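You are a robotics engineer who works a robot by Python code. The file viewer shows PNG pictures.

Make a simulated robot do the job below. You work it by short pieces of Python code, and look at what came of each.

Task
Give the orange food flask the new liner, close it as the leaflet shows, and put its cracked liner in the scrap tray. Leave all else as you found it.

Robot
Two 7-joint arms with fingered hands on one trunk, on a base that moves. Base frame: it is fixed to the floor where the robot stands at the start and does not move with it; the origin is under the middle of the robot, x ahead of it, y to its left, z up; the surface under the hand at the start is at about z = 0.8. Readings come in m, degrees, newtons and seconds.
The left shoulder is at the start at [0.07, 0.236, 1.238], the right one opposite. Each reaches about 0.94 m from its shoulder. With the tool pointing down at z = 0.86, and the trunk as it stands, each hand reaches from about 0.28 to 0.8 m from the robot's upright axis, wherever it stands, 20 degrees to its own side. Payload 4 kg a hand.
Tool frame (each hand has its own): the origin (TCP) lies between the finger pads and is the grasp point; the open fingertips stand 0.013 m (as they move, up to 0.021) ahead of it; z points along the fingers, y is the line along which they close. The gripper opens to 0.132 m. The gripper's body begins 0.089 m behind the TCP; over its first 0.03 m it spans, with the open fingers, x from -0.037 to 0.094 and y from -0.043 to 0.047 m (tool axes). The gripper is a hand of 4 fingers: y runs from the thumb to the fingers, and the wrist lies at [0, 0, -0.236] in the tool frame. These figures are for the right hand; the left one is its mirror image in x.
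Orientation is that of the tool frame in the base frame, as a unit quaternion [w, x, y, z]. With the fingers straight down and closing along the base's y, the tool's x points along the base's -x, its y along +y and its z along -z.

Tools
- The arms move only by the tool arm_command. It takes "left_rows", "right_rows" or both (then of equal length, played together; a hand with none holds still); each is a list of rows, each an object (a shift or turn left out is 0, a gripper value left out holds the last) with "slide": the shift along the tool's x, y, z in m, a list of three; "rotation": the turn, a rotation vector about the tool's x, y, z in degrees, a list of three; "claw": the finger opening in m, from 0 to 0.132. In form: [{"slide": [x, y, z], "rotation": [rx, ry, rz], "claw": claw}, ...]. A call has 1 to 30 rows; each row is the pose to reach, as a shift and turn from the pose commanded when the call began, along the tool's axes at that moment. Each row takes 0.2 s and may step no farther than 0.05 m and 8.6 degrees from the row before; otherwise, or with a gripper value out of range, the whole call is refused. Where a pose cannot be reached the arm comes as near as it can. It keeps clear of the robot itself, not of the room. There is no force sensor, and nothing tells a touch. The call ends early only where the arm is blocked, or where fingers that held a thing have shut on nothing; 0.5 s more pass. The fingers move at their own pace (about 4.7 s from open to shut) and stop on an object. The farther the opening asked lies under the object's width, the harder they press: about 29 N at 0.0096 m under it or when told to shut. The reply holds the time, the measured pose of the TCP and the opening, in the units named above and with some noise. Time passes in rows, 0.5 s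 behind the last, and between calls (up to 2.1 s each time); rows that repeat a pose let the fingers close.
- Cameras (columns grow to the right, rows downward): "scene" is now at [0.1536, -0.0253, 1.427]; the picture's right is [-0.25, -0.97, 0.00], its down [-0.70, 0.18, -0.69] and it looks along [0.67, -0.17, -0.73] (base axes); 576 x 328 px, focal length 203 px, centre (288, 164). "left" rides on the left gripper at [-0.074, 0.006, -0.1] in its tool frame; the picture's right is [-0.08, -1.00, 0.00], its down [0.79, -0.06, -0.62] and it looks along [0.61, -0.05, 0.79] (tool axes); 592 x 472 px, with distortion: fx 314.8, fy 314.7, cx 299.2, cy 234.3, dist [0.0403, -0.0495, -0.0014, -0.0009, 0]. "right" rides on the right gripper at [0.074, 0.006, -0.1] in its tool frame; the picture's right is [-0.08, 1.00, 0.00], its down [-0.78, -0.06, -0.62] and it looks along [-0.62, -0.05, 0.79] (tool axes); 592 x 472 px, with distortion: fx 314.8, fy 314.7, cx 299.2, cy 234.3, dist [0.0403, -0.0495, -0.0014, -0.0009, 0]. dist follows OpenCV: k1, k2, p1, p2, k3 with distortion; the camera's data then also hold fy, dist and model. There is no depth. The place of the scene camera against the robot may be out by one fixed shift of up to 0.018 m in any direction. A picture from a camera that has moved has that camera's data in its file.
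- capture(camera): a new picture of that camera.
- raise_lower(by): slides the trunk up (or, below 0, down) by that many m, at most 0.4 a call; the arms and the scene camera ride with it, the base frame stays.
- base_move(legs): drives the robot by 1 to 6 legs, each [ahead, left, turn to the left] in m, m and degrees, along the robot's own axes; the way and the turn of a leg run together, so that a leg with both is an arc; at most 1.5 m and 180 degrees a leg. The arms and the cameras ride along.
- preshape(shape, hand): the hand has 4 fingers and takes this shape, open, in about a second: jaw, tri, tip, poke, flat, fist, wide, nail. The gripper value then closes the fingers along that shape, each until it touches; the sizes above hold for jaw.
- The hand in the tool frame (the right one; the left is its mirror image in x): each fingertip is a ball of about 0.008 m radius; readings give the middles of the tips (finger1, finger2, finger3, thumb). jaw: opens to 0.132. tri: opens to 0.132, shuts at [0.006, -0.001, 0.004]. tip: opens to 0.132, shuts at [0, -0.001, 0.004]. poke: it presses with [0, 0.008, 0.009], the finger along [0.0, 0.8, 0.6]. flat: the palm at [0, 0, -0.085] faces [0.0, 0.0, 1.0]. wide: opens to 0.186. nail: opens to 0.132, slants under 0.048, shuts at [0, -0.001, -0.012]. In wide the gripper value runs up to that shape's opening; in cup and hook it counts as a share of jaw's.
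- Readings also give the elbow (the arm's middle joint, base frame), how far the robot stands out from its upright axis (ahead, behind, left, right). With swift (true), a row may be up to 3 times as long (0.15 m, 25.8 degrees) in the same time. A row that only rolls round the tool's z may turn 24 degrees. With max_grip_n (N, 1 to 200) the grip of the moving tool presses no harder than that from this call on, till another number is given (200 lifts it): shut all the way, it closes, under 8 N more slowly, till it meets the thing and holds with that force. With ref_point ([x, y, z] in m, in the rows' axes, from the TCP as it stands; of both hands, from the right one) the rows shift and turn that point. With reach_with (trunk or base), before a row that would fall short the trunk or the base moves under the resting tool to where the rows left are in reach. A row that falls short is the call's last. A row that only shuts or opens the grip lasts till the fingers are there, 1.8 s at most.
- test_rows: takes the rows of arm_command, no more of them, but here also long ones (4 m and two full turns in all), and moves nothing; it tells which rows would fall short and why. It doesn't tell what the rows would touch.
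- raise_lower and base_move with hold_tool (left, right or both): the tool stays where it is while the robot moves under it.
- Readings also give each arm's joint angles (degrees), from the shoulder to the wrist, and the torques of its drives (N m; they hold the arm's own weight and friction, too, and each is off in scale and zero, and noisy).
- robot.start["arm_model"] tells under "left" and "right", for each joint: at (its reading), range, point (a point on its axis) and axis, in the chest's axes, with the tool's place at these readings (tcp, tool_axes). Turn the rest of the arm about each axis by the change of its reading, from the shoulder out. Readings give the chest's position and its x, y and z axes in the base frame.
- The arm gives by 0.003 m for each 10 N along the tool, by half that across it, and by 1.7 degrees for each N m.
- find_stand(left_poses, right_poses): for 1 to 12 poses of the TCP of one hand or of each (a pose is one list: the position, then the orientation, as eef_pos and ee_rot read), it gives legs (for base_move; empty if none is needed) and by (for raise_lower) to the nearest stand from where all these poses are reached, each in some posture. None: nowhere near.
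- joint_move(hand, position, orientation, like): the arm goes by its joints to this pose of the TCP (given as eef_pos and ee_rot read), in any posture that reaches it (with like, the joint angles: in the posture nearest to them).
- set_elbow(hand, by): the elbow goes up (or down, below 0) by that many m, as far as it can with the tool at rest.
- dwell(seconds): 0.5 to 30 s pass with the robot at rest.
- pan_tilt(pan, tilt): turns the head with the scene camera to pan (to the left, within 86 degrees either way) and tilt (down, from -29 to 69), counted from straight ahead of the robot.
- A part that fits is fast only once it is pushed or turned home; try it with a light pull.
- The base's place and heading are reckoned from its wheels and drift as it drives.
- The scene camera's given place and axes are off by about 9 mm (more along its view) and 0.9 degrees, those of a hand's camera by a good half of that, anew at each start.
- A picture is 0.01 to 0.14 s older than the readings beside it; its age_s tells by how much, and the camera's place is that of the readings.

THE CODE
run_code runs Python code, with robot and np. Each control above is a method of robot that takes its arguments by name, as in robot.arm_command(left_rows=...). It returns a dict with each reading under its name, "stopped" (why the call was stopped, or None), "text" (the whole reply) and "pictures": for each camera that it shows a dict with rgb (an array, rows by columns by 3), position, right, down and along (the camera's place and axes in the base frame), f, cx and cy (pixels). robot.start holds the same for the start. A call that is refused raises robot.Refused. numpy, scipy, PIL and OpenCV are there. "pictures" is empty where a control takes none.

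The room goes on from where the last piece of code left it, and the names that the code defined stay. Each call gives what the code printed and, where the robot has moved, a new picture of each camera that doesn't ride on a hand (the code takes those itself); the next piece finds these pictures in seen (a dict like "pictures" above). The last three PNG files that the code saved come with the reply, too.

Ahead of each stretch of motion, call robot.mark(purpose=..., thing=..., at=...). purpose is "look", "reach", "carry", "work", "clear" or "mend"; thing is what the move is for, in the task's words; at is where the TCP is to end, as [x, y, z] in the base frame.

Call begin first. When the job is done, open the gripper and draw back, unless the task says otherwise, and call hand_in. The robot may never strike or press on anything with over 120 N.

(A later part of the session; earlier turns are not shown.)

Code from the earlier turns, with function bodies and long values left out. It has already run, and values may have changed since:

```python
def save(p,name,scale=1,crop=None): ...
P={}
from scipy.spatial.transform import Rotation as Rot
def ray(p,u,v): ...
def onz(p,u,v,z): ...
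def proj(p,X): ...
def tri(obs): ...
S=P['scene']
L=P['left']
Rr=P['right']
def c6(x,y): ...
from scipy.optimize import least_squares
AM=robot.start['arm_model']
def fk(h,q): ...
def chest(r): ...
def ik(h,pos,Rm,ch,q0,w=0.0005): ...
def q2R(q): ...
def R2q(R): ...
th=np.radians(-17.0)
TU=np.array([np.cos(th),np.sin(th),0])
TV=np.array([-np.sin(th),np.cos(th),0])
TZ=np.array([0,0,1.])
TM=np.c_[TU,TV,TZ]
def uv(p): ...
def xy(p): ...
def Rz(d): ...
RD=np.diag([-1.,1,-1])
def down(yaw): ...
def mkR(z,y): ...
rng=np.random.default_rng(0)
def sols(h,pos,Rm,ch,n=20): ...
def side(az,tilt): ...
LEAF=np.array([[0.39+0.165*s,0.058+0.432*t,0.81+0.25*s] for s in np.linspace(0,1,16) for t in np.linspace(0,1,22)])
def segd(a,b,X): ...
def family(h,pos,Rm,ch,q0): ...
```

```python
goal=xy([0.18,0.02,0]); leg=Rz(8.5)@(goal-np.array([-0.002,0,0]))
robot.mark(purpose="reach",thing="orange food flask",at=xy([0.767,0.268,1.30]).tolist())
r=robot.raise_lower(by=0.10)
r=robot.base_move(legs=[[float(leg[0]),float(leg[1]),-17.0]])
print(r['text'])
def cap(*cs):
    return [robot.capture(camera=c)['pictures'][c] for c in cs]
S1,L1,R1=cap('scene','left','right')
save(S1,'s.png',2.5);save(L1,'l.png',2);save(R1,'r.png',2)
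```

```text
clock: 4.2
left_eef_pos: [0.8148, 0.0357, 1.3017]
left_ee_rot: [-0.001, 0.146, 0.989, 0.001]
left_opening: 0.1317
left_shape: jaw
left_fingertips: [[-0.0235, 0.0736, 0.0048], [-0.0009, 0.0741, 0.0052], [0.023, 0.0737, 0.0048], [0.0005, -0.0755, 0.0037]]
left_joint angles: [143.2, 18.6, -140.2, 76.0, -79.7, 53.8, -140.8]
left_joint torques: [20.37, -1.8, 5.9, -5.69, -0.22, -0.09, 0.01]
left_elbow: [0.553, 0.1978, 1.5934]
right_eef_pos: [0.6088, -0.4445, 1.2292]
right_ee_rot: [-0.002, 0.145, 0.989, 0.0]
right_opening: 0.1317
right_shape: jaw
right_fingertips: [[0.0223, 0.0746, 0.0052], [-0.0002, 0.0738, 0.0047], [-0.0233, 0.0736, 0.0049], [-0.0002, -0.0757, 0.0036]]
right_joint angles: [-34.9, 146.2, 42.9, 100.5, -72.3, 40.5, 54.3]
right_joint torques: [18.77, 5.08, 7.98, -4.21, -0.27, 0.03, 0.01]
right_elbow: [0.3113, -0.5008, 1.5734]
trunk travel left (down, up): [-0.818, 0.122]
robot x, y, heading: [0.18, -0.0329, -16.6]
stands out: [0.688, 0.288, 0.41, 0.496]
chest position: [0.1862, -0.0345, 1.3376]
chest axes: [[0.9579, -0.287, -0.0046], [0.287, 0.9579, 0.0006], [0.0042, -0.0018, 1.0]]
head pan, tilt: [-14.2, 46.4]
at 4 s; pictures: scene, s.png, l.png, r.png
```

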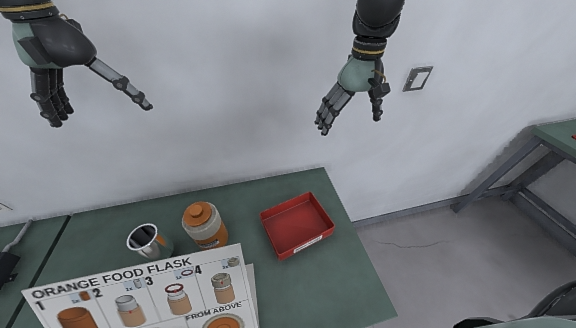

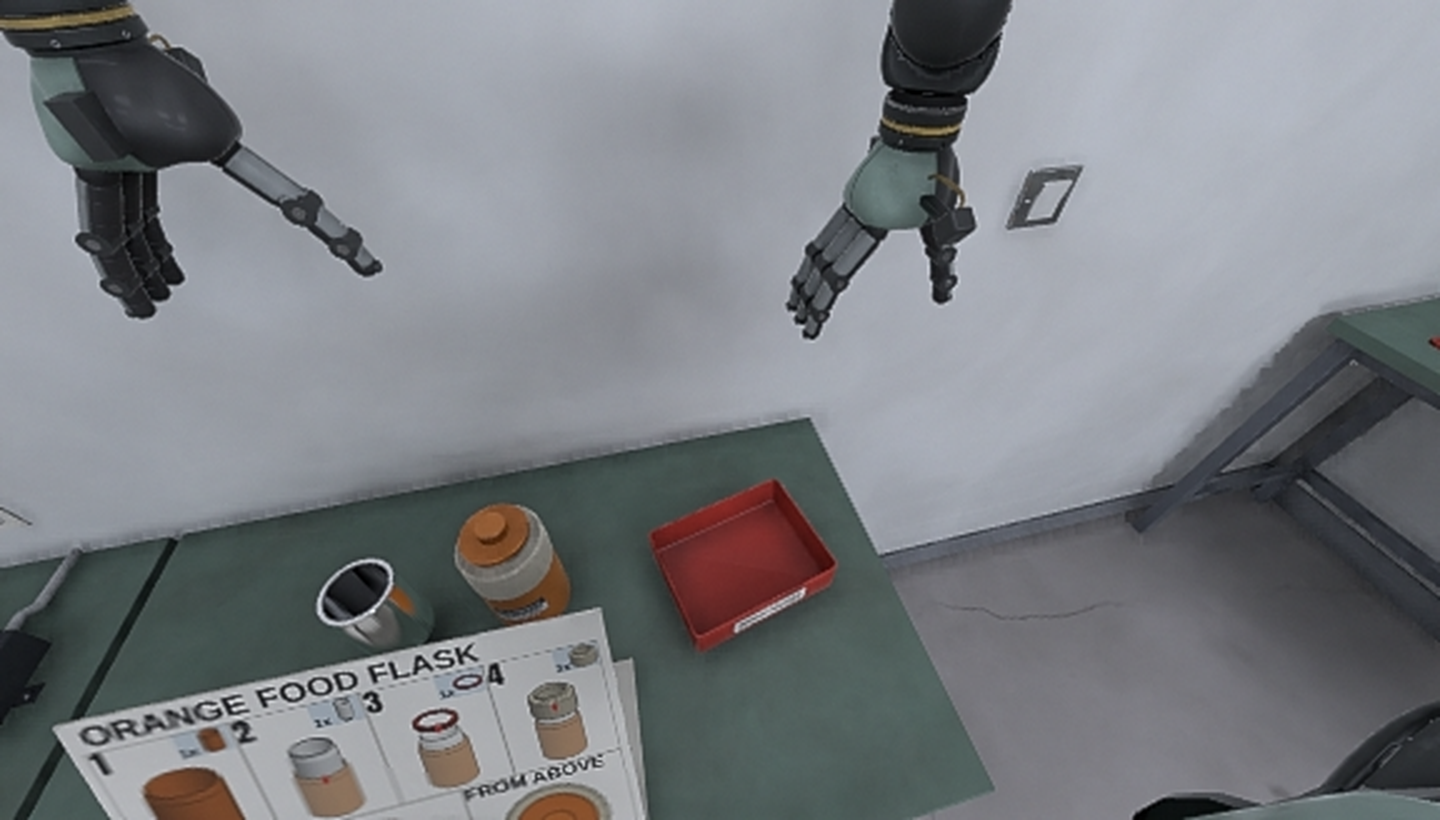

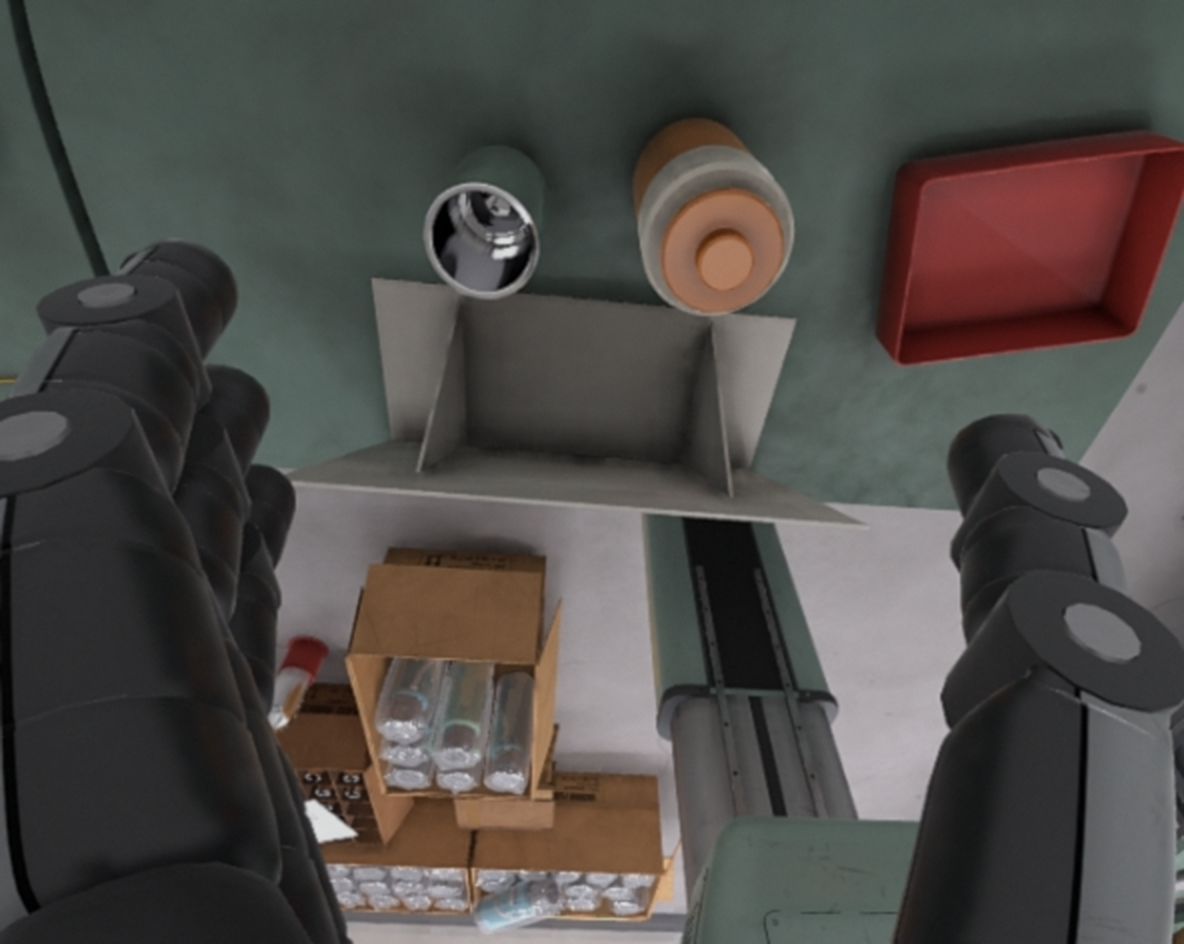

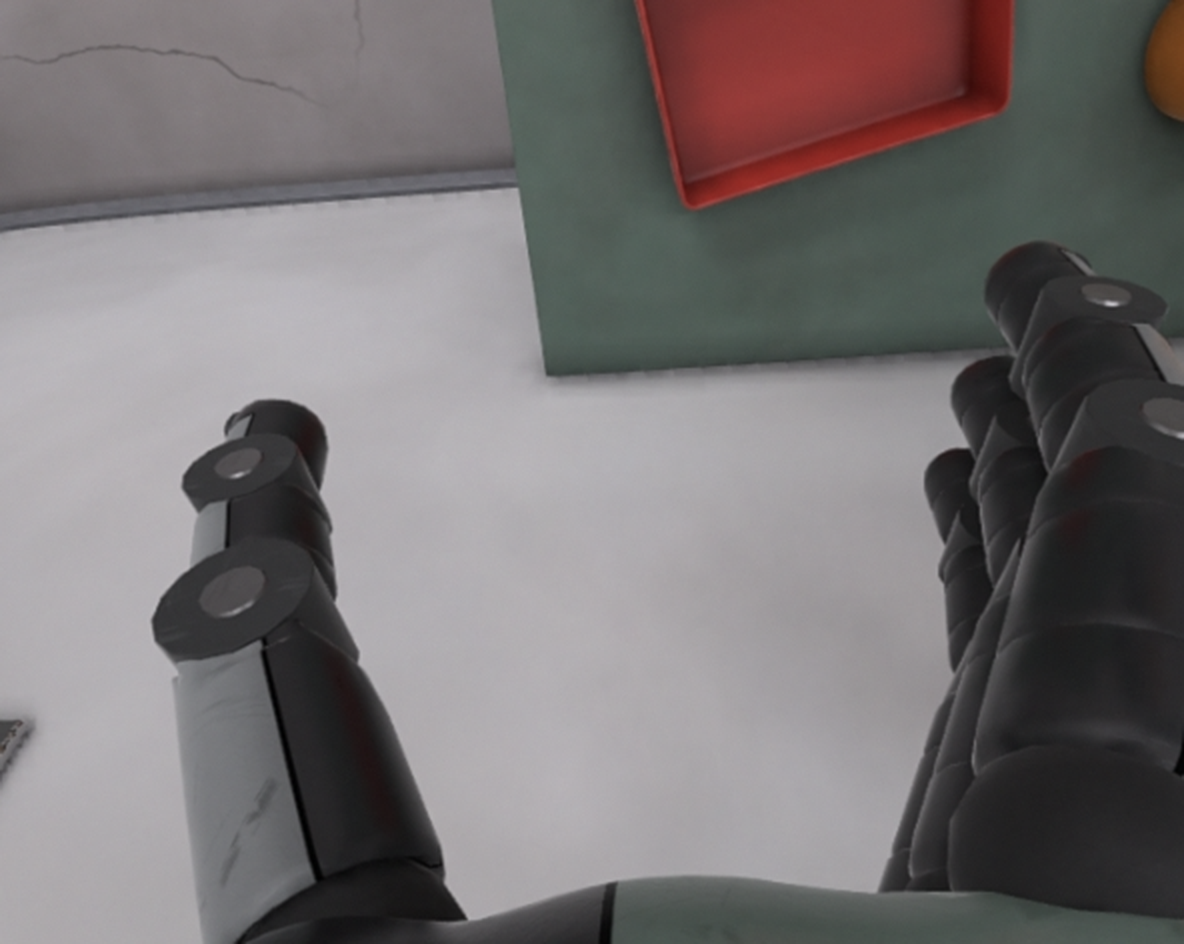

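```python
def capn(c,n=6):
    ps=[robot.capture(camera=c)['pictures'][c] for i in range(n)]
    p=dict(ps[0]); p['rgb']=np.mean([np.array(x['rgb'],float) for x in ps],0)
    for k in ['position','right','down','along']: p[k]=np.mean([x[k] for x in ps],0)
    return p
S1=capn('scene',3);L1=capn('left',3)
save(S1,'s.png',10,(115,190,245,275))
save(S1,'s2.png',10,(105,250,250,328))
save(L1,'l.png',6,(200,50,410,170))
print(robot.capture(camera='left')['text'])
```

```text
taken
at 4 s; pictures: s.png, s2.png, l.png
```

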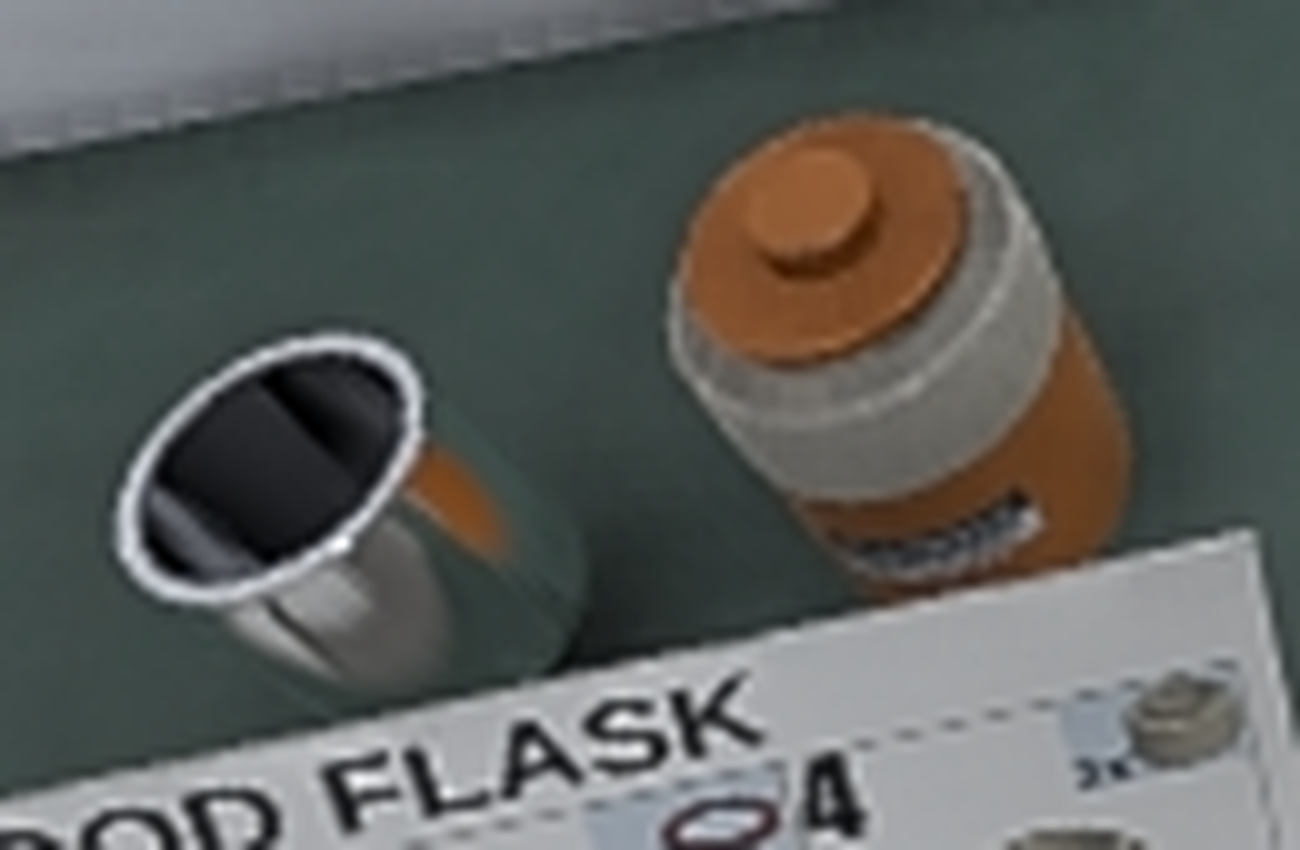

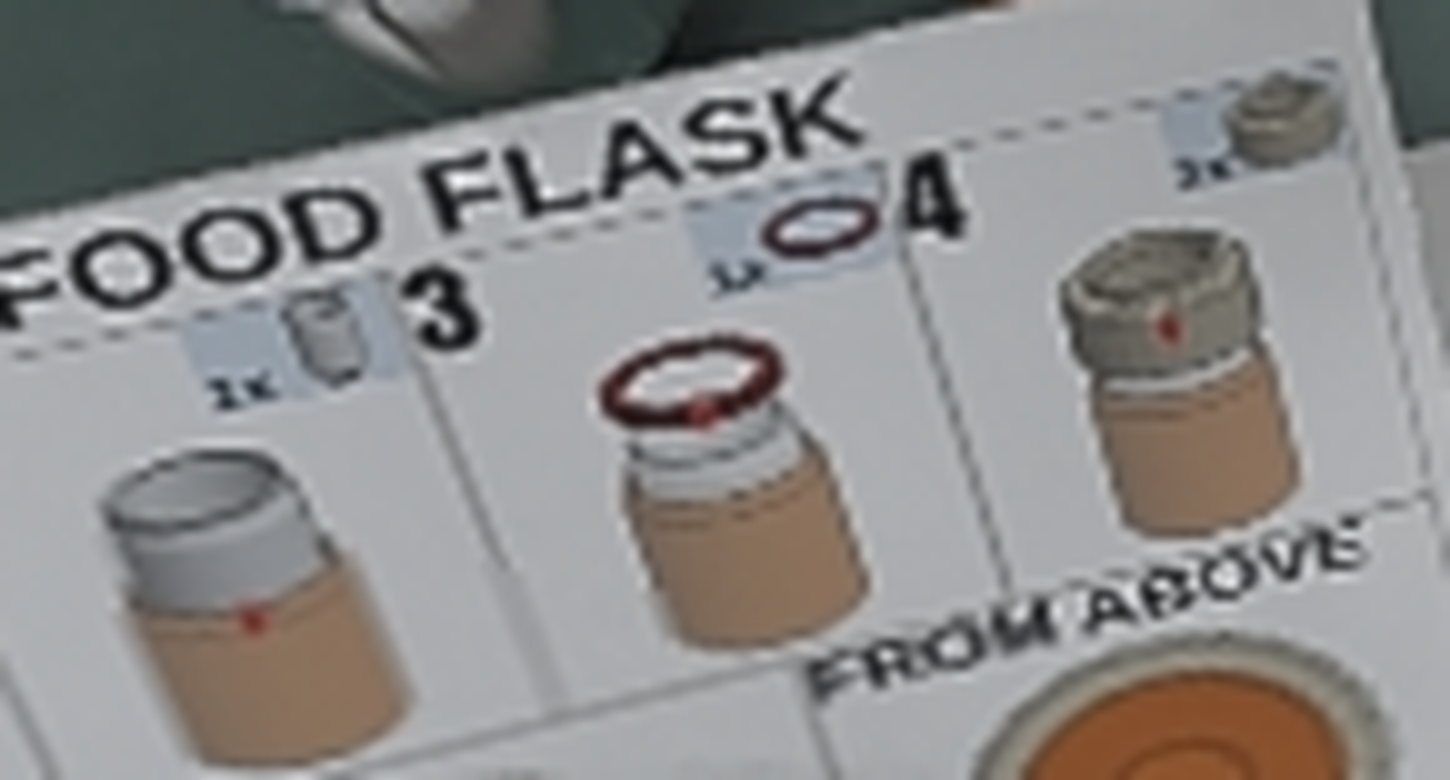

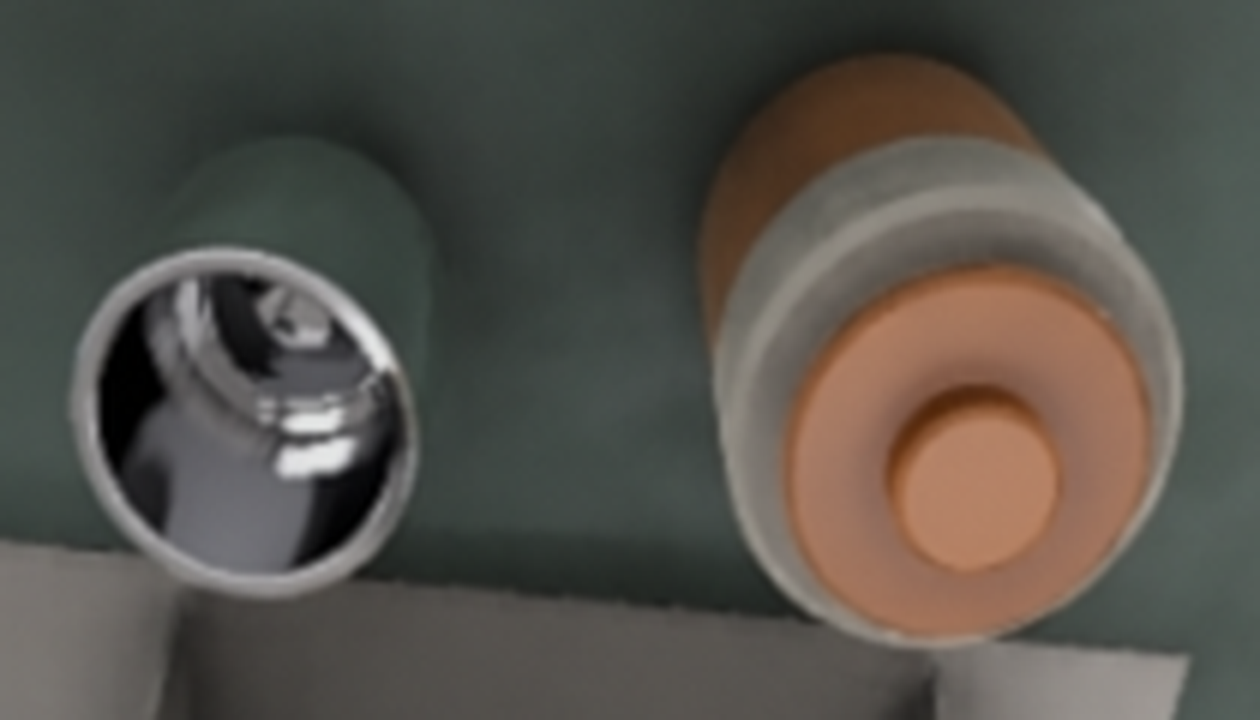

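```python
def cp(crop,sc): return lambda x,y:(crop[0]+x/sc-0.5,crop[1]+y/sc-0.5)
cs=cp((115,190),10);cl=cp((200,50),6)
for n,a,b in [('knob',cs(810,200),cl(980,490)),('disc',cs(822,235),cl(970,457)),('liner',cs(270,468),cl(245,422))]:
    X,e=tri([(S1,*a),(L1,*b)]);print(n,uv(X),e)
X,e=tri([(S,*c6(801,98)),(S1,*cs(810,200)),(L1,*cl(980,490))]);print(uv(X),e)
def circ(p,pts,z):
    Q=np.array([uv(onz(p,*a,z))[:2] for a in pts])
    s=least_squares(lambda c:np.linalg.norm(Q-c[:2],axis=1)-c[2],np.r_[Q.mean(0),0.04])
    return s.x,float(np.abs(s.fun).max().round(4))
knobL=[cl(*a) for a in [(903,490),(1058,485),(980,408),(968,572),(925,432),(1035,545)]]
discL=[cl(*a) for a in [(785,470),(1153,435),(985,263),(950,636),(850,320),(1100,310),(1100,560),(825,580)]]
colTopL=[cl(*a) for a in [(720,430),(1183,390),(965,183),(930,648),(790,270),(1120,245),(1140,520),(780,590)]]
colBotL=[cl(*a) for a in [(715,365),(750,255),(830,170),(945,135),(1040,157)]]
shBotL=[cl(*a) for a in [(700,255),(730,155),(800,80),(895,52),(980,82)]]
linTopL=[cl(*a) for a in [(70,400),(420,440),(225,245),(265,598),(120,290),(360,310),(375,555),(130,540)]]
linBotL=[cl(*a) for a in [(200,175),(290,135),(380,165),(433,255)]]
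for z in [0.98,0.99,1.0,1.01]: print(z,'knob',circ(L1,knobL,z))
for z in [0.96,0.97,0.98,0.99]: print(z,'disc',circ(L1,discL,z))
for z in [0.94,0.95,0.96]: print(z,'coltop',circ(L1,colTopL,z))
for z in [0.89,0.9,0.91,0.92]: print(z,'colbot',circ(L1,colBotL,z))
print('sh',circ(L1,shBotL,0.80))
for z in [0.94,0.95,0.96]: print(z,'lintop',circ(L1,linTopL,z))
print('linbot',circ(L1,linBotL,0.80))
for a in [(918,180),(899,363),(1137,333)]: print('tray',uv(onz(L1,a[0]/2,a[1]/2,0.85)))
for a in [(897,166),(878,335),(1140,132)]: print('trayb',uv(onz(L1,a[0]/2,a[1]/2,0.80)))
for a in [(686,209),(1008,110)]: print('trayR',uv(onz(R1,a[0]/2,a[1]/2,0.85)))
for a in [(367,152),(765,150),(732,407),(422,407)]: print('trayR0',uv(onz(Rr,a[0]/2,a[1]/2,0.85)))
for a in [(547,376),(1000,347)]: print('table',uv(onz(R1,a[0]/2,a[1]/2,0.8)))
for a in [(372,279),(796,319)]: print('foot',uv(onz(L1,a[0]/2,a[1]/2,0.8)))
print('leaf tr',uv(tri([(S1,*cs(1255,532)),(L1,867/2,524/2)])[0]))
```

```text
knob [0.7033 0.1848 1.0049] [np.float64(0.0006936602320160248), np.float64(0.0006936602320160111)]
disc [0.7034 0.1857 0.9871] [np.float64(0.0008113552588406086), np.float64(0.0008113552588405582)]
liner [0.6857 0.3496 0.9522] [np.float64(0.0006386031990520202), np.float64(0.0006386031990520854)]
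[0.7032 0.1844 1.004 ] [np.float64(0.000992229334916531), np.float64(0.0008767681386944588), np.float64(0.0010212681210040287)]
0.98 knob (array([0.6939, 0.1797, 0.0184]), 0.0011)
0.99 knob (array([0.6974, 0.182 , 0.018 ]), 0.001)
1.0 knob (array([0.7009, 0.1843, 0.0175]), 0.001)
1.01 knob (array([0.7044, 0.1866, 0.0171]), 0.001)
0.96 disc (array([0.6939, 0.1796, 0.0428]), 0.0007)
0.97 disc (array([0.6972, 0.1818, 0.0419]), 0.0007)
0.98 disc (array([0.7006, 0.1841, 0.0409]), 0.0007)
0.99 disc (array([0.7039, 0.1863, 0.0399]), 0.0007)
0.94 coltop (array([0.6933, 0.181 , 0.0552]), 0.0007)
0.95 coltop (array([0.6965, 0.1831, 0.054 ]), 0.0007)
0.96 coltop (array([0.6997, 0.1852, 0.0528]), 0.0007)
0.89 colbot (array([0.6934, 0.1799, 0.0552]), 0.0002)
0.9 colbot (array([0.6963, 0.1818, 0.0542]), 0.0002)
0.91 colbot (array([0.6992, 0.1837, 0.0531]), 0.0002)
0.92 colbot (array([0.7021, 0.1856, 0.052 ]), 0.0002)
sh (array([0.6993, 0.184 , 0.0519]), 0.0004)
0.94 lintop (array([0.6791, 0.3507, 0.0418]), 0.0007)
0.95 lintop (array([0.6826, 0.3491, 0.0409]), 0.0006)
0.96 lintop (array([0.6861, 0.3476, 0.04  ]), 0.0006)
linbot (array([0.6771, 0.3534, 0.0397]), 0.0004)
tray [0.7284 0.0069 0.85  ]
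tray [ 0.5638 -0.0409  0.85  ]
tray [ 0.6144 -0.2575  0.85  ]
trayb [0.7278 0.0054 0.8   ]
trayb [ 0.5687 -0.0357  0.8   ]
trayb [ 0.7767 -0.1981  0.8   ]
trayR [ 0.7764 -0.1872  0.85  ]
trayR [0.7281 0.0269 0.85  ]
trayR0 [ 0.6143 -0.2267  0.85  ]
trayR0 [ 0.5657 -0.0154  0.85  ]
trayR0 [0.7254 0.0244 0.85  ]
trayR0 [ 0.7736 -0.1898  0.85  ]
table [ 0.9336 -0.3117  0.8   ]
table [0.9349 0.1083 0.8   ]
foot [0.5857 0.4802 0.8   ]
foot [0.5795 0.054  0.8   ]
leaf tr [0.5447 0.0581 1.0687]
at 4 s; pictures: none, as the robot has not moved
```

```python
def toolcam(h):
    s=-1 if h=='left' else 1
    p=P[h]; r0=robot.start; R=q2R(r0[h+'_ee_rot']); t=np.array(r0[h+'_eef_pos'])
    d=dict(p); d['position']=R.T@(p['position']-t)
    for k in ['right','down','along']: d[k]=R.T@p[k]
    return d
TC={h:toolcam(h) for h in ['left','right']}
print([TC['left'][k] for k in ['position','right','down','along']]);print([TC['right'][k] for k in ['position','right','down','along']])
def onx(p,u,v,x):
    o,d=ray(p,u,v); return o+d*(x-o[0])/d[0]
for a in [(1063,483),(1102,638)]: print('thumb',onx(TC['left'],a[0]/2,a[1]/2,-0.009))
print('thumbtip',onx(TC['left'],1000/2,462/2,0))
for a in [(106,295),(25,432)]: print('f1',onx(TC['left'],a[0]/2,a[1]/2,-0.032))
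print('f1tip',onx(TC['left'],180/2,290/2,-0.023))
for a in [(238,463),(232,592)]: print('thumb',onx(TC['right'],a[0]/2,a[1]/2,0.009))
for a in [(1106,295),(1180,412)]: print('f1',onx(TC['right'],a[0]/2,a[1]/2,0.032))
print(proj(TC['left'],robot.start['left_fingertips'])*2, proj(TC['right'],robot.start['right_fingertips'])*2)
Rl=q2R(r['left_ee_rot']);tl=np.array(r['left_eef_pos'])
def intool(p,R,t):
    d=dict(p); d['position']=R.T@(p['position']-t)
    for k in ['right','down','along']: d[k]=R.T@p[k]
    return d
St=intool(S1,Rl,tl)
for a in [(148,106),(138,97),(120,84),(92,63)]: print(onx(St,*a,0.005))
save(S1,'s.png',6,(0,0,170,140));save(S1,'s2.png',6,(300,0,420,145))
```

```text
[array([-0.0737,  0.0039, -0.1025]), array([-0.0758, -0.9971,  0.0009]), array([ 0.7859, -0.0603, -0.6154]), array([ 0.6137, -0.046 ,  0.7882])]
[array([ 0.0748,  0.0055, -0.0992]), array([-0.0761,  0.9971,  0.0001]), array([-0.7848, -0.0597, -0.617 ]), array([-0.6152, -0.047 ,  0.787 ])]
thumb [-0.009  -0.0836 -0.0156]
thumb [-0.009  -0.0688 -0.0499]
thumbtip [ 0.     -0.0856  0.0024]
f1 [-0.032   0.0717 -0.0156]
f1 [-0.032   0.0604 -0.0488]
f1tip [-0.023   0.0756  0.0073]
thumb [ 0.009  -0.0657 -0.007 ]
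thumb [ 0.009  -0.0521 -0.0386]
f1 [ 0.032   0.0771 -0.0104]
f1 [ 0.032   0.0669 -0.0406]
[[183.4202 293.6256]
 [218.9267 401.2476]
 [251.65   494.1412]
 [949.3835 457.4243]] [[1014.0867  312.4238]
 [ 973.7601  421.0208]
 [ 941.8066  508.0806]
 [ 232.8427  469.8128]]
[ 0.005  -0.0879 -0.0065]
[ 0.005  -0.0795 -0.0273]
[ 0.005  -0.0629 -0.0552]
[ 0.005  -0.0413 -0.0939]
at 4 s; pictures: s.png, s2.png
```

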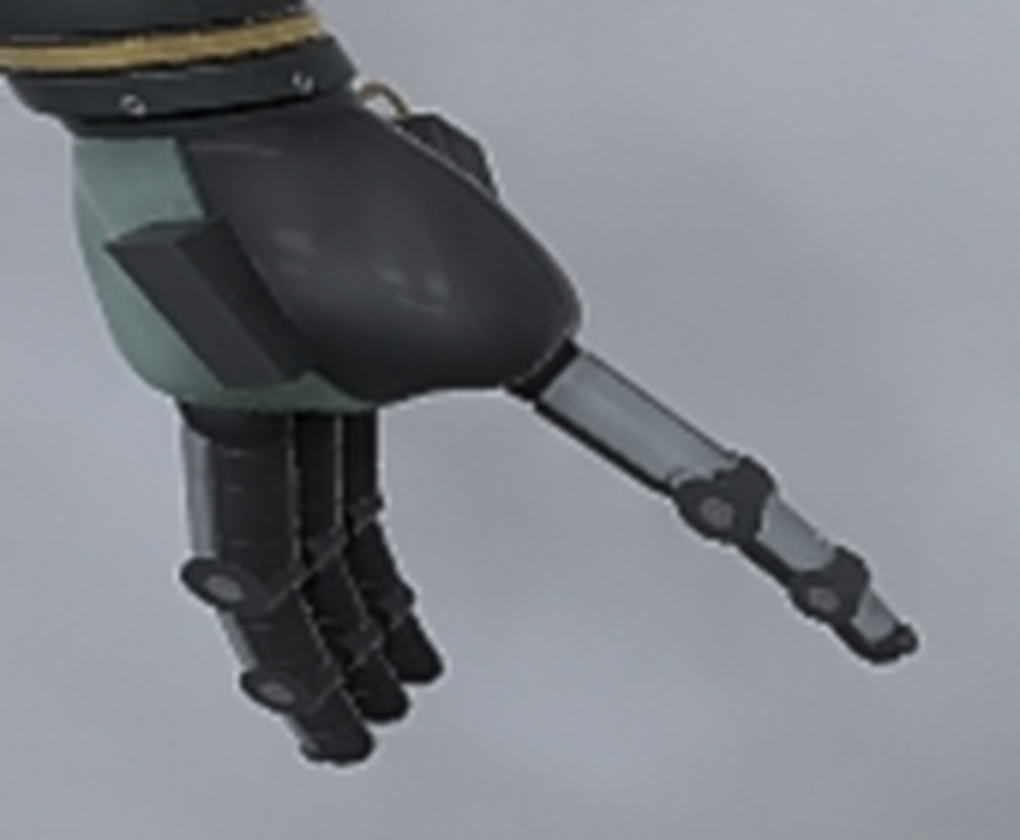

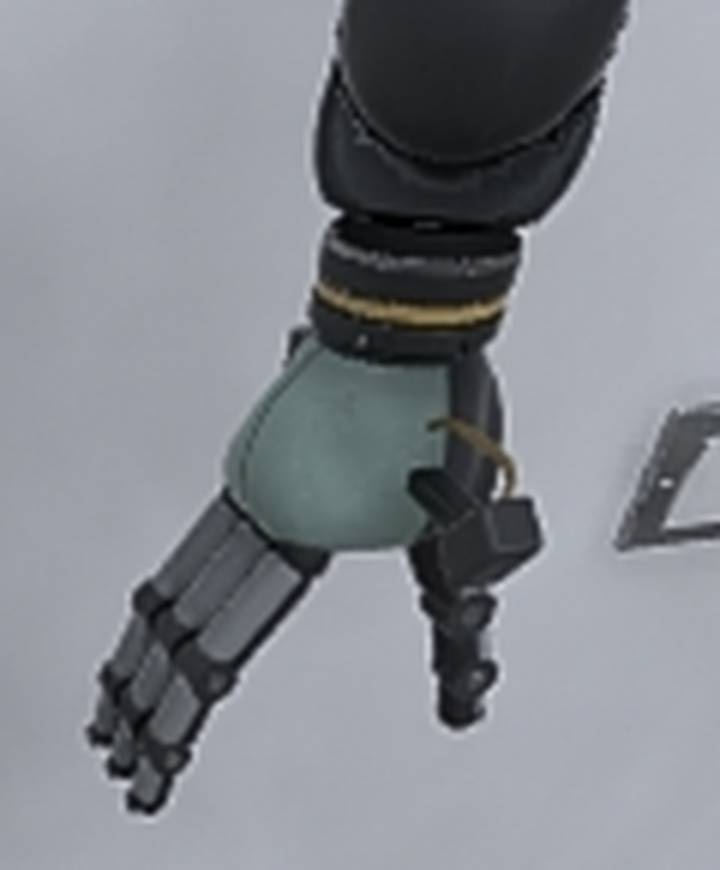

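```python
cur=r
def chT(r):
    cp_,cR=chest(r); return TM.T@cp_, TM.T@cR
def fkT(h,q,ch):
    a,b,pts,_=fk(h,q); return ch[1]@a+ch[0], ch[1]@b, pts@ch[1].T+ch[0]
ch=chT(cur); print(ch)
HP=np.array([[0.032,0.083,0.013],[-0.032,0.083,0.013],[0,-0.085,0.013],[0.094,0.0,-0.1],[0.04,0.047,-0.1],[-0.04,0.047,-0.1],[0.04,-0.047,-0.1],[-0.04,-0.047,-0.1],[0,-0.07,-0.045],[0.032,0.074,-0.045],[-0.032,0.074,-0.045]])
q0=np.array(cur['right_joint angles'])
for az in [78,85]:
  for m,q,pts in family('right',[.702,.185,.872],side(az,12),ch,[56,10,-90,60,-10,25,140]): print(az,round(m),q.round(),pts[3],pts[4],pts[5])
for tgt,Rm in [([0.66,-0.02,0.98],side(78,15)),([0.675,0.06,0.93],side(78,12))]:
  for like in [[50,30,-90,85,-10,25,120],[30,40,-60,85,-30,25,100]]:
    q1,e,pts=ik('right',tgt,Rm,ch,np.array(like,float)); print(q1.round(),e)
    for s in np.linspace(0,1,9):
        a,b,pts=fkT('right',q0+s*(q1-q0),ch); H=HP@b.T+a
        print('  ',a,'elb',pts[3].round(2),'umax %.3f zmin %.3f leaf %.3f'%(H[:,0].max(),H[:,2].min(),min(np.linalg.norm(LEAF-x,axis=1).min() for x in H)))
```

```text
(array([0.1882, 0.0214, 1.3376]), array([[ 1.    , -0.0056,  0.0045],
       [ 0.0056,  1.    , -0.0005],
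       [-0.0046,  0.0006,  1.    ]]))
78 44 [ 38.  21. -78.  74. -10.  20. 127.] [ 0.4661 -0.3051  1.0758] [ 0.6245 -0.1043  0.9573] [ 0.654  -0.0411  0.9211]
78 41 [ 41.  21. -84.  74.  -5.  20. 131.] [ 0.4769 -0.3076  1.0857] [ 0.6226 -0.1039  0.9564] [ 0.654  -0.0411  0.9211]
78 37 [ 44.  21. -90.  74.   1.  20. 135.] [ 0.4877 -0.3083  1.0959] [ 0.6209 -0.1038  0.9551] [ 0.654  -0.0411  0.9211]
78 32 [ 47.  21. -96.  74.   6.  20. 140.] [ 0.4983 -0.3073  1.1062] [ 0.6196 -0.1039  0.9534] [ 0.654  -0.0411  0.9211]
78 28 [  50.   20. -102.   74.   11.   20.  144.] [ 0.5086 -0.3047  1.1164] [ 0.6188 -0.1044  0.9516] [ 0.654  -0.0411  0.9211]
78 24 [  53.   20. -108.   73.   17.   19.  148.] [ 0.5185 -0.3004  1.1266] [ 0.6183 -0.1051  0.9495] [ 0.654  -0.0411  0.9211]
85 42 [ 42.  19. -81.  68. -15.  28. 126.] [ 0.4874 -0.2935  1.0904] [ 0.6549 -0.1049  0.9646] [ 0.6819 -0.0453  0.9211]
85 41 [ 45.  19. -86.  68. -10.  29. 131.] [ 0.4955 -0.2956  1.0989] [ 0.6522 -0.1045  0.9633] [ 0.6819 -0.0453  0.9211]
85 37 [ 47.  19. -92.  68.  -4.  29. 135.] [ 0.5035 -0.2962  1.1075] [ 0.6498 -0.1045  0.9616] [ 0.6819 -0.0453  0.9211]
85 32 [ 50.  19. -97.  68.   1.  29. 140.] [ 0.5114 -0.2954  1.116 ] [ 0.6477 -0.1047  0.9595] [ 0.6819 -0.0453  0.9211]
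85 28 [  52.   19. -102.   68.    7.   29.  144.] [ 0.5191 -0.2932  1.1244] [ 0.646  -0.1052  0.9572] [ 0.6819 -0.0453  0.9211]
85 24 [  55.   18. -108.   68.   12.   28.  148.] [ 0.5265 -0.2896  1.1326] [ 0.6448 -0.1059  0.9546] [ 0.6819 -0.0453  0.9211]
[ 47.  59. -85. 108.  -8.  22. 139.] 9.354848724930746e-07
   [ 0.7078 -0.2459  1.2304] elb [ 0.45 -0.39  1.57] umax 0.748 zmin 1.217 leaf 0.297
   [ 0.7113 -0.344   1.2255] elb [ 0.39 -0.45  1.56] umax 0.771 zmin 1.202 leaf 0.385
   [ 0.6984 -0.4128  1.1941] elb [ 0.34 -0.5   1.52] umax 0.776 zmin 1.156 leaf 0.448
   [ 0.6843 -0.4398  1.1401] elb [ 0.3  -0.53  1.47] umax 0.770 zmin 1.091 leaf 0.478
   [ 0.6792 -0.4193  1.0769] elb [ 0.28 -0.55  1.41] umax 0.767 zmin 1.024 leaf 0.469
   [ 0.6839 -0.3538  1.0211] elb [ 0.28 -0.56  1.34] umax 0.770 zmin 0.974 leaf 0.409
   [ 0.6901 -0.2541  0.9856] elb [ 0.31 -0.55  1.27] umax 0.775 zmin 0.950 leaf 0.304
   [ 0.6856 -0.1364  0.9741] elb [ 0.35 -0.53  1.23] umax 0.770 zmin 0.954 leaf 0.190
   [ 0.66 -0.02  0.98] elb [ 0.41 -0.49  1.2 ] umax 0.746 zmin 0.946 leaf 0.082
[ 20.  51. -44. 107. -34.  19. 127.] 3.944255722254273e-06
   [ 0.7078 -0.2459  1.2304] elb [ 0.45 -0.39  1.57] umax 0.748 zmin 1.217 leaf 0.297
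   [ 0.7087 -0.3294  1.2198] elb [ 0.4  -0.45  1.55] umax 0.766 zmin 1.196 leaf 0.368
   [ 0.6966 -0.3888  1.1866] elb [ 0.35 -0.5   1.51] umax 0.772 zmin 1.151 leaf 0.420
   [ 0.6817 -0.4147  1.1349] elb [ 0.32 -0.54  1.45] umax 0.767 zmin 1.090 leaf 0.446
   [ 0.6716 -0.4016  1.0744] elb [ 0.29 -0.56  1.38] umax 0.760 zmin 1.026 leaf 0.445
   [ 0.6693 -0.3491  1.0179] elb [ 0.29 -0.56  1.31] umax 0.758 zmin 0.973 leaf 0.410
   [ 0.6722 -0.2614  0.9782] elb [ 0.3  -0.54  1.24] umax 0.759 zmin 0.944 leaf 0.313
   [ 0.6725 -0.1477  0.9644] elb [ 0.32 -0.51  1.17] umax 0.757 zmin 0.944 leaf 0.200
   [ 0.66 -0.02  0.98] elb [ 0.36 -0.47  1.12] umax 0.746 zmin 0.946 leaf 0.082
[ 42.  44. -84.  96.  -5.  21. 135.] 5.812611881055327e-07
   [ 0.7078 -0.2459  1.2304] elb [ 0.45 -0.39  1.57] umax 0.748 zmin 1.217 leaf 0.297
   [ 0.7175 -0.3513  1.2229] elb [ 0.39 -0.46  1.55] umax 0.779 zmin 1.196 leaf 0.394
   [ 0.7082 -0.4266  1.1831] elb [ 0.34 -0.51  1.5 ] umax 0.787 zmin 1.141 leaf 0.465
   [ 0.6971 -0.4549  1.1159] elb [ 0.3  -0.54  1.44] umax 0.783 zmin 1.063 leaf 0.498
   [ 0.6958 -0.4277  1.0378] elb [ 0.29 -0.56  1.36] umax 0.782 zmin 0.983 leaf 0.474
   [ 0.705  -0.3467  0.9696] elb [ 0.3  -0.55  1.28] umax 0.790 zmin 0.923 leaf 0.408
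   [ 0.7144 -0.2244  0.9278] elb [ 0.33 -0.53  1.21] umax 0.798 zmin 0.896 leaf 0.296
   [ 0.7085 -0.0808  0.9174] elb [ 0.38 -0.49  1.16] umax 0.792 zmin 0.895 leaf 0.183
   [0.675 0.06  0.93 ] elb [ 0.44 -0.43  1.14] umax 0.760 zmin 0.896 leaf 0.105
[ 24.  38. -54.  95. -29.  18. 121.] 6.837028980996205e-07
   [ 0.7078 -0.2459  1.2304] elb [ 0.45 -0.39  1.57] umax 0.748 zmin 1.217 leaf 0.297
   [ 0.7147 -0.3426  1.2205] elb [ 0.39 -0.46  1.54] umax 0.774 zmin 1.194 leaf 0.384
   [ 0.7046 -0.413   1.1807] elb [ 0.35 -0.51  1.49] umax 0.782 zmin 1.141 leaf 0.447
   [ 0.6908 -0.4429  1.1155] elb [ 0.31 -0.55  1.43] umax 0.777 zmin 1.066 leaf 0.479
   [ 0.6837 -0.4237  1.0384] elb [ 0.29 -0.56  1.34] umax 0.772 zmin 0.987 leaf 0.470
   [ 0.6866 -0.354   0.9672] elb [ 0.29 -0.55  1.26] umax 0.773 zmin 0.922 leaf 0.415
   [ 0.6944 -0.2403  0.9195] elb [ 0.31 -0.52  1.18] umax 0.780 zmin 0.887 leaf 0.308
   [ 0.6953 -0.0963  0.9066] elb [ 0.34 -0.47  1.12] umax 0.779 zmin 0.885 leaf 0.190
   [0.675 0.06  0.93 ] elb [ 0.39 -0.41  1.08] umax 0.760 zmin 0.896 leaf 0.105
at 4 s; pictures: none, as the robot has not moved
```

```python
from scipy.spatial.transform import Slerp
from scipy.interpolate import PchipInterpolator
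def meas(r,h): return uv(r[h+'_eef_pos']), TM.T@q2R(r[h+'_ee_rot'])
CMD={h:meas(cur,h) for h in ['left','right']}
def path(h,wps,v=0.035,w=7.0,n=None,ease=True):
    """wps: list of (pos,R or None); smooth poses, table frame"""
    ps=[CMD[h][0]];Rs=[CMD[h][1]]
    for p,R in wps: ps.append(np.array(p,float));Rs.append(Rs[-1] if R is None else R)
    d=[max(np.linalg.norm(ps[i+1]-ps[i])/v,np.degrees(Rot.from_matrix(Rs[i+1]@Rs[i].T).magnitude())/w,1e-3) for i in range(len(wps))]
    t=np.r_[0,np.cumsum(d)]
    if n is None: n=int(np.ceil(t[-1]*1.15))+1
    s=np.arange(1,n+1)/n
    if ease: s=0.6*s+0.4*(3*s*s-2*s**3)
    s=np.clip(s*t[-1],0,t[-1])
    f=PchipInterpolator(t,np.array(ps));sl=Slerp(t,Rot.from_matrix(np.array(Rs)))
    return [(f(x),sl(x).as_matrix()) for x in s]
def torows(h,poses,claw=None):
    p0,R0=CMD[h];rows=[]
    for i,(p,R) in enumerate(poses):
        row={'slide':(R0.T@(p-p0)).tolist(),'rotation':np.degrees(Rot.from_matrix(R0.T@R).as_rotvec()).tolist()}
        c=claw[i] if isinstance(claw,(list,np.ndarray)) else claw
        if c is not None: row['claw']=float(c)
        rows.append(row)
    return rows
def report(r,hs=('left','right')):
    print('t',r['clock'],'stopped',r['stopped'],'chest',r['chest position'])
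    for h in hs:
        p,R=meas(r,h)
        print(h,'pos',p,'err',p-CMD[h][0],'rot err',np.degrees(Rot.from_matrix(R@CMD[h][1].T).as_rotvec()).round(2),'open',r[h+'_opening'])
        print('   q',r[h+'_joint angles'],'tau',r[h+'_joint torques'],'\n   tips',r[h+'_fingertips'])
LOG=[]
def go(left=None,right=None,lc=None,rc=None,quiet=False,**kw):
    global cur
    a={}
    if left and right:
        n=max(len(left),len(right)); left=left+[left[-1]]*(n-len(left)); right=right+[right[-1]]*(n-len(right))
    if left: a['left_rows']=torows('left',left,lc)
    if right: a['right_rows']=torows('right',right,rc)
    cur=robot.arm_command(**a,**kw); LOG.append(cur)
    if left: CMD['left']=left[-1]
    if right: CMD['right']=right[-1]
    if not quiet or cur['stopped']: report(cur,[h for h,x in (('left',left),('right',right)) if x])
    if cur['stopped']: print(cur['text'])
    return cur
def mark(purpose,thing,p): robot.mark(purpose=purpose,thing=thing,at=[float(x) for x in xy(p)])
tp=np.array([0.667,0.02,0.95]);tR=side(78,12)
q1,e,pts=ik('right',tp,tR,ch,np.array([40,50,-78,102,-10,21,135.]));print(q1,e)
mark('reach','orange food flask',tp)
cur=robot.joint_move(hand='right',position=xy(tp).tolist(),orientation=R2q(TM@tR),like=q1.tolist())
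CMD['right']=(tp,tR);report(cur)
if not cur['stopped']:
    mark('reach','stopper of the flask',[0.702,0.185,1.07])
    go(left=path('left',[([0.702,0.185,1.07],down(90))]),lc=0.075)
    L2=capn('left',3);R2=capn('right',3);S2=capn('scene',2);r2=cur
    save(L2,'l.png',2);save(R2,'r.png',2)
```

```text
[ 39.2064  50.3906 -78.0785 100.9801  -8.8959  22.479  133.8802] 6.658869789949327e-08
t 8.7 stopped None chest [0.1836, -0.0349, 1.3383]
left pos [0.7674 0.2711 1.3035] err [-0.0014 -0.0013  0.0018] rot err [-0.11 -0.02  0.  ] open 0.1317
   q [143.1, 18.5, -140.3, 75.7, -79.8, 53.9, -141.0] tau [20.15, -2.64, 5.61, -5.81, -0.01, 0.01, -0.05] 
   tips [[-0.0235, 0.0736, 0.0048], [-0.0009, 0.0741, 0.0052], [0.023, 0.0737, 0.0048], [0.0005, -0.0755, 0.0037]]
right pos [0.6688 0.0209 0.9494] err [ 0.0018  0.0009 -0.0006] rot err [0.07 0.05 0.04] open 0.1317
   q [36.7, 50.1, -74.3, 101.3, -11.4, 21.9, 132.6] tau [15.0, 6.83, 9.13, 6.11, 1.16, 0.78, -0.08] 
   tips [[0.0223, 0.0746, 0.0052], [-0.0002, 0.0738, 0.0047], [-0.0233, 0.0736, 0.0049], [-0.0002, -0.0757, 0.0036]]
t 13.0 stopped None chest [0.1847, -0.0351, 1.3393]
left pos [0.6993 0.1833 1.0733] err [-0.0027 -0.0017  0.0033] rot err [-0.07 -0.09  0.17] open 0.0751
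   q [117.0, 30.3, -118.9, 105.9, -69.5, 18.1, -17.1] tau [20.85, -0.7, 9.0, -2.27, -0.19, 0.07, -0.01] 
   tips [[-0.0228, 0.0448, 0.0043], [0.0003, 0.0453, 0.0048], [0.0229, 0.0453, 0.0053], [0.0001, -0.0457, 0.0038]]
at 13 s; pictures: scene, l.png, r.png
```

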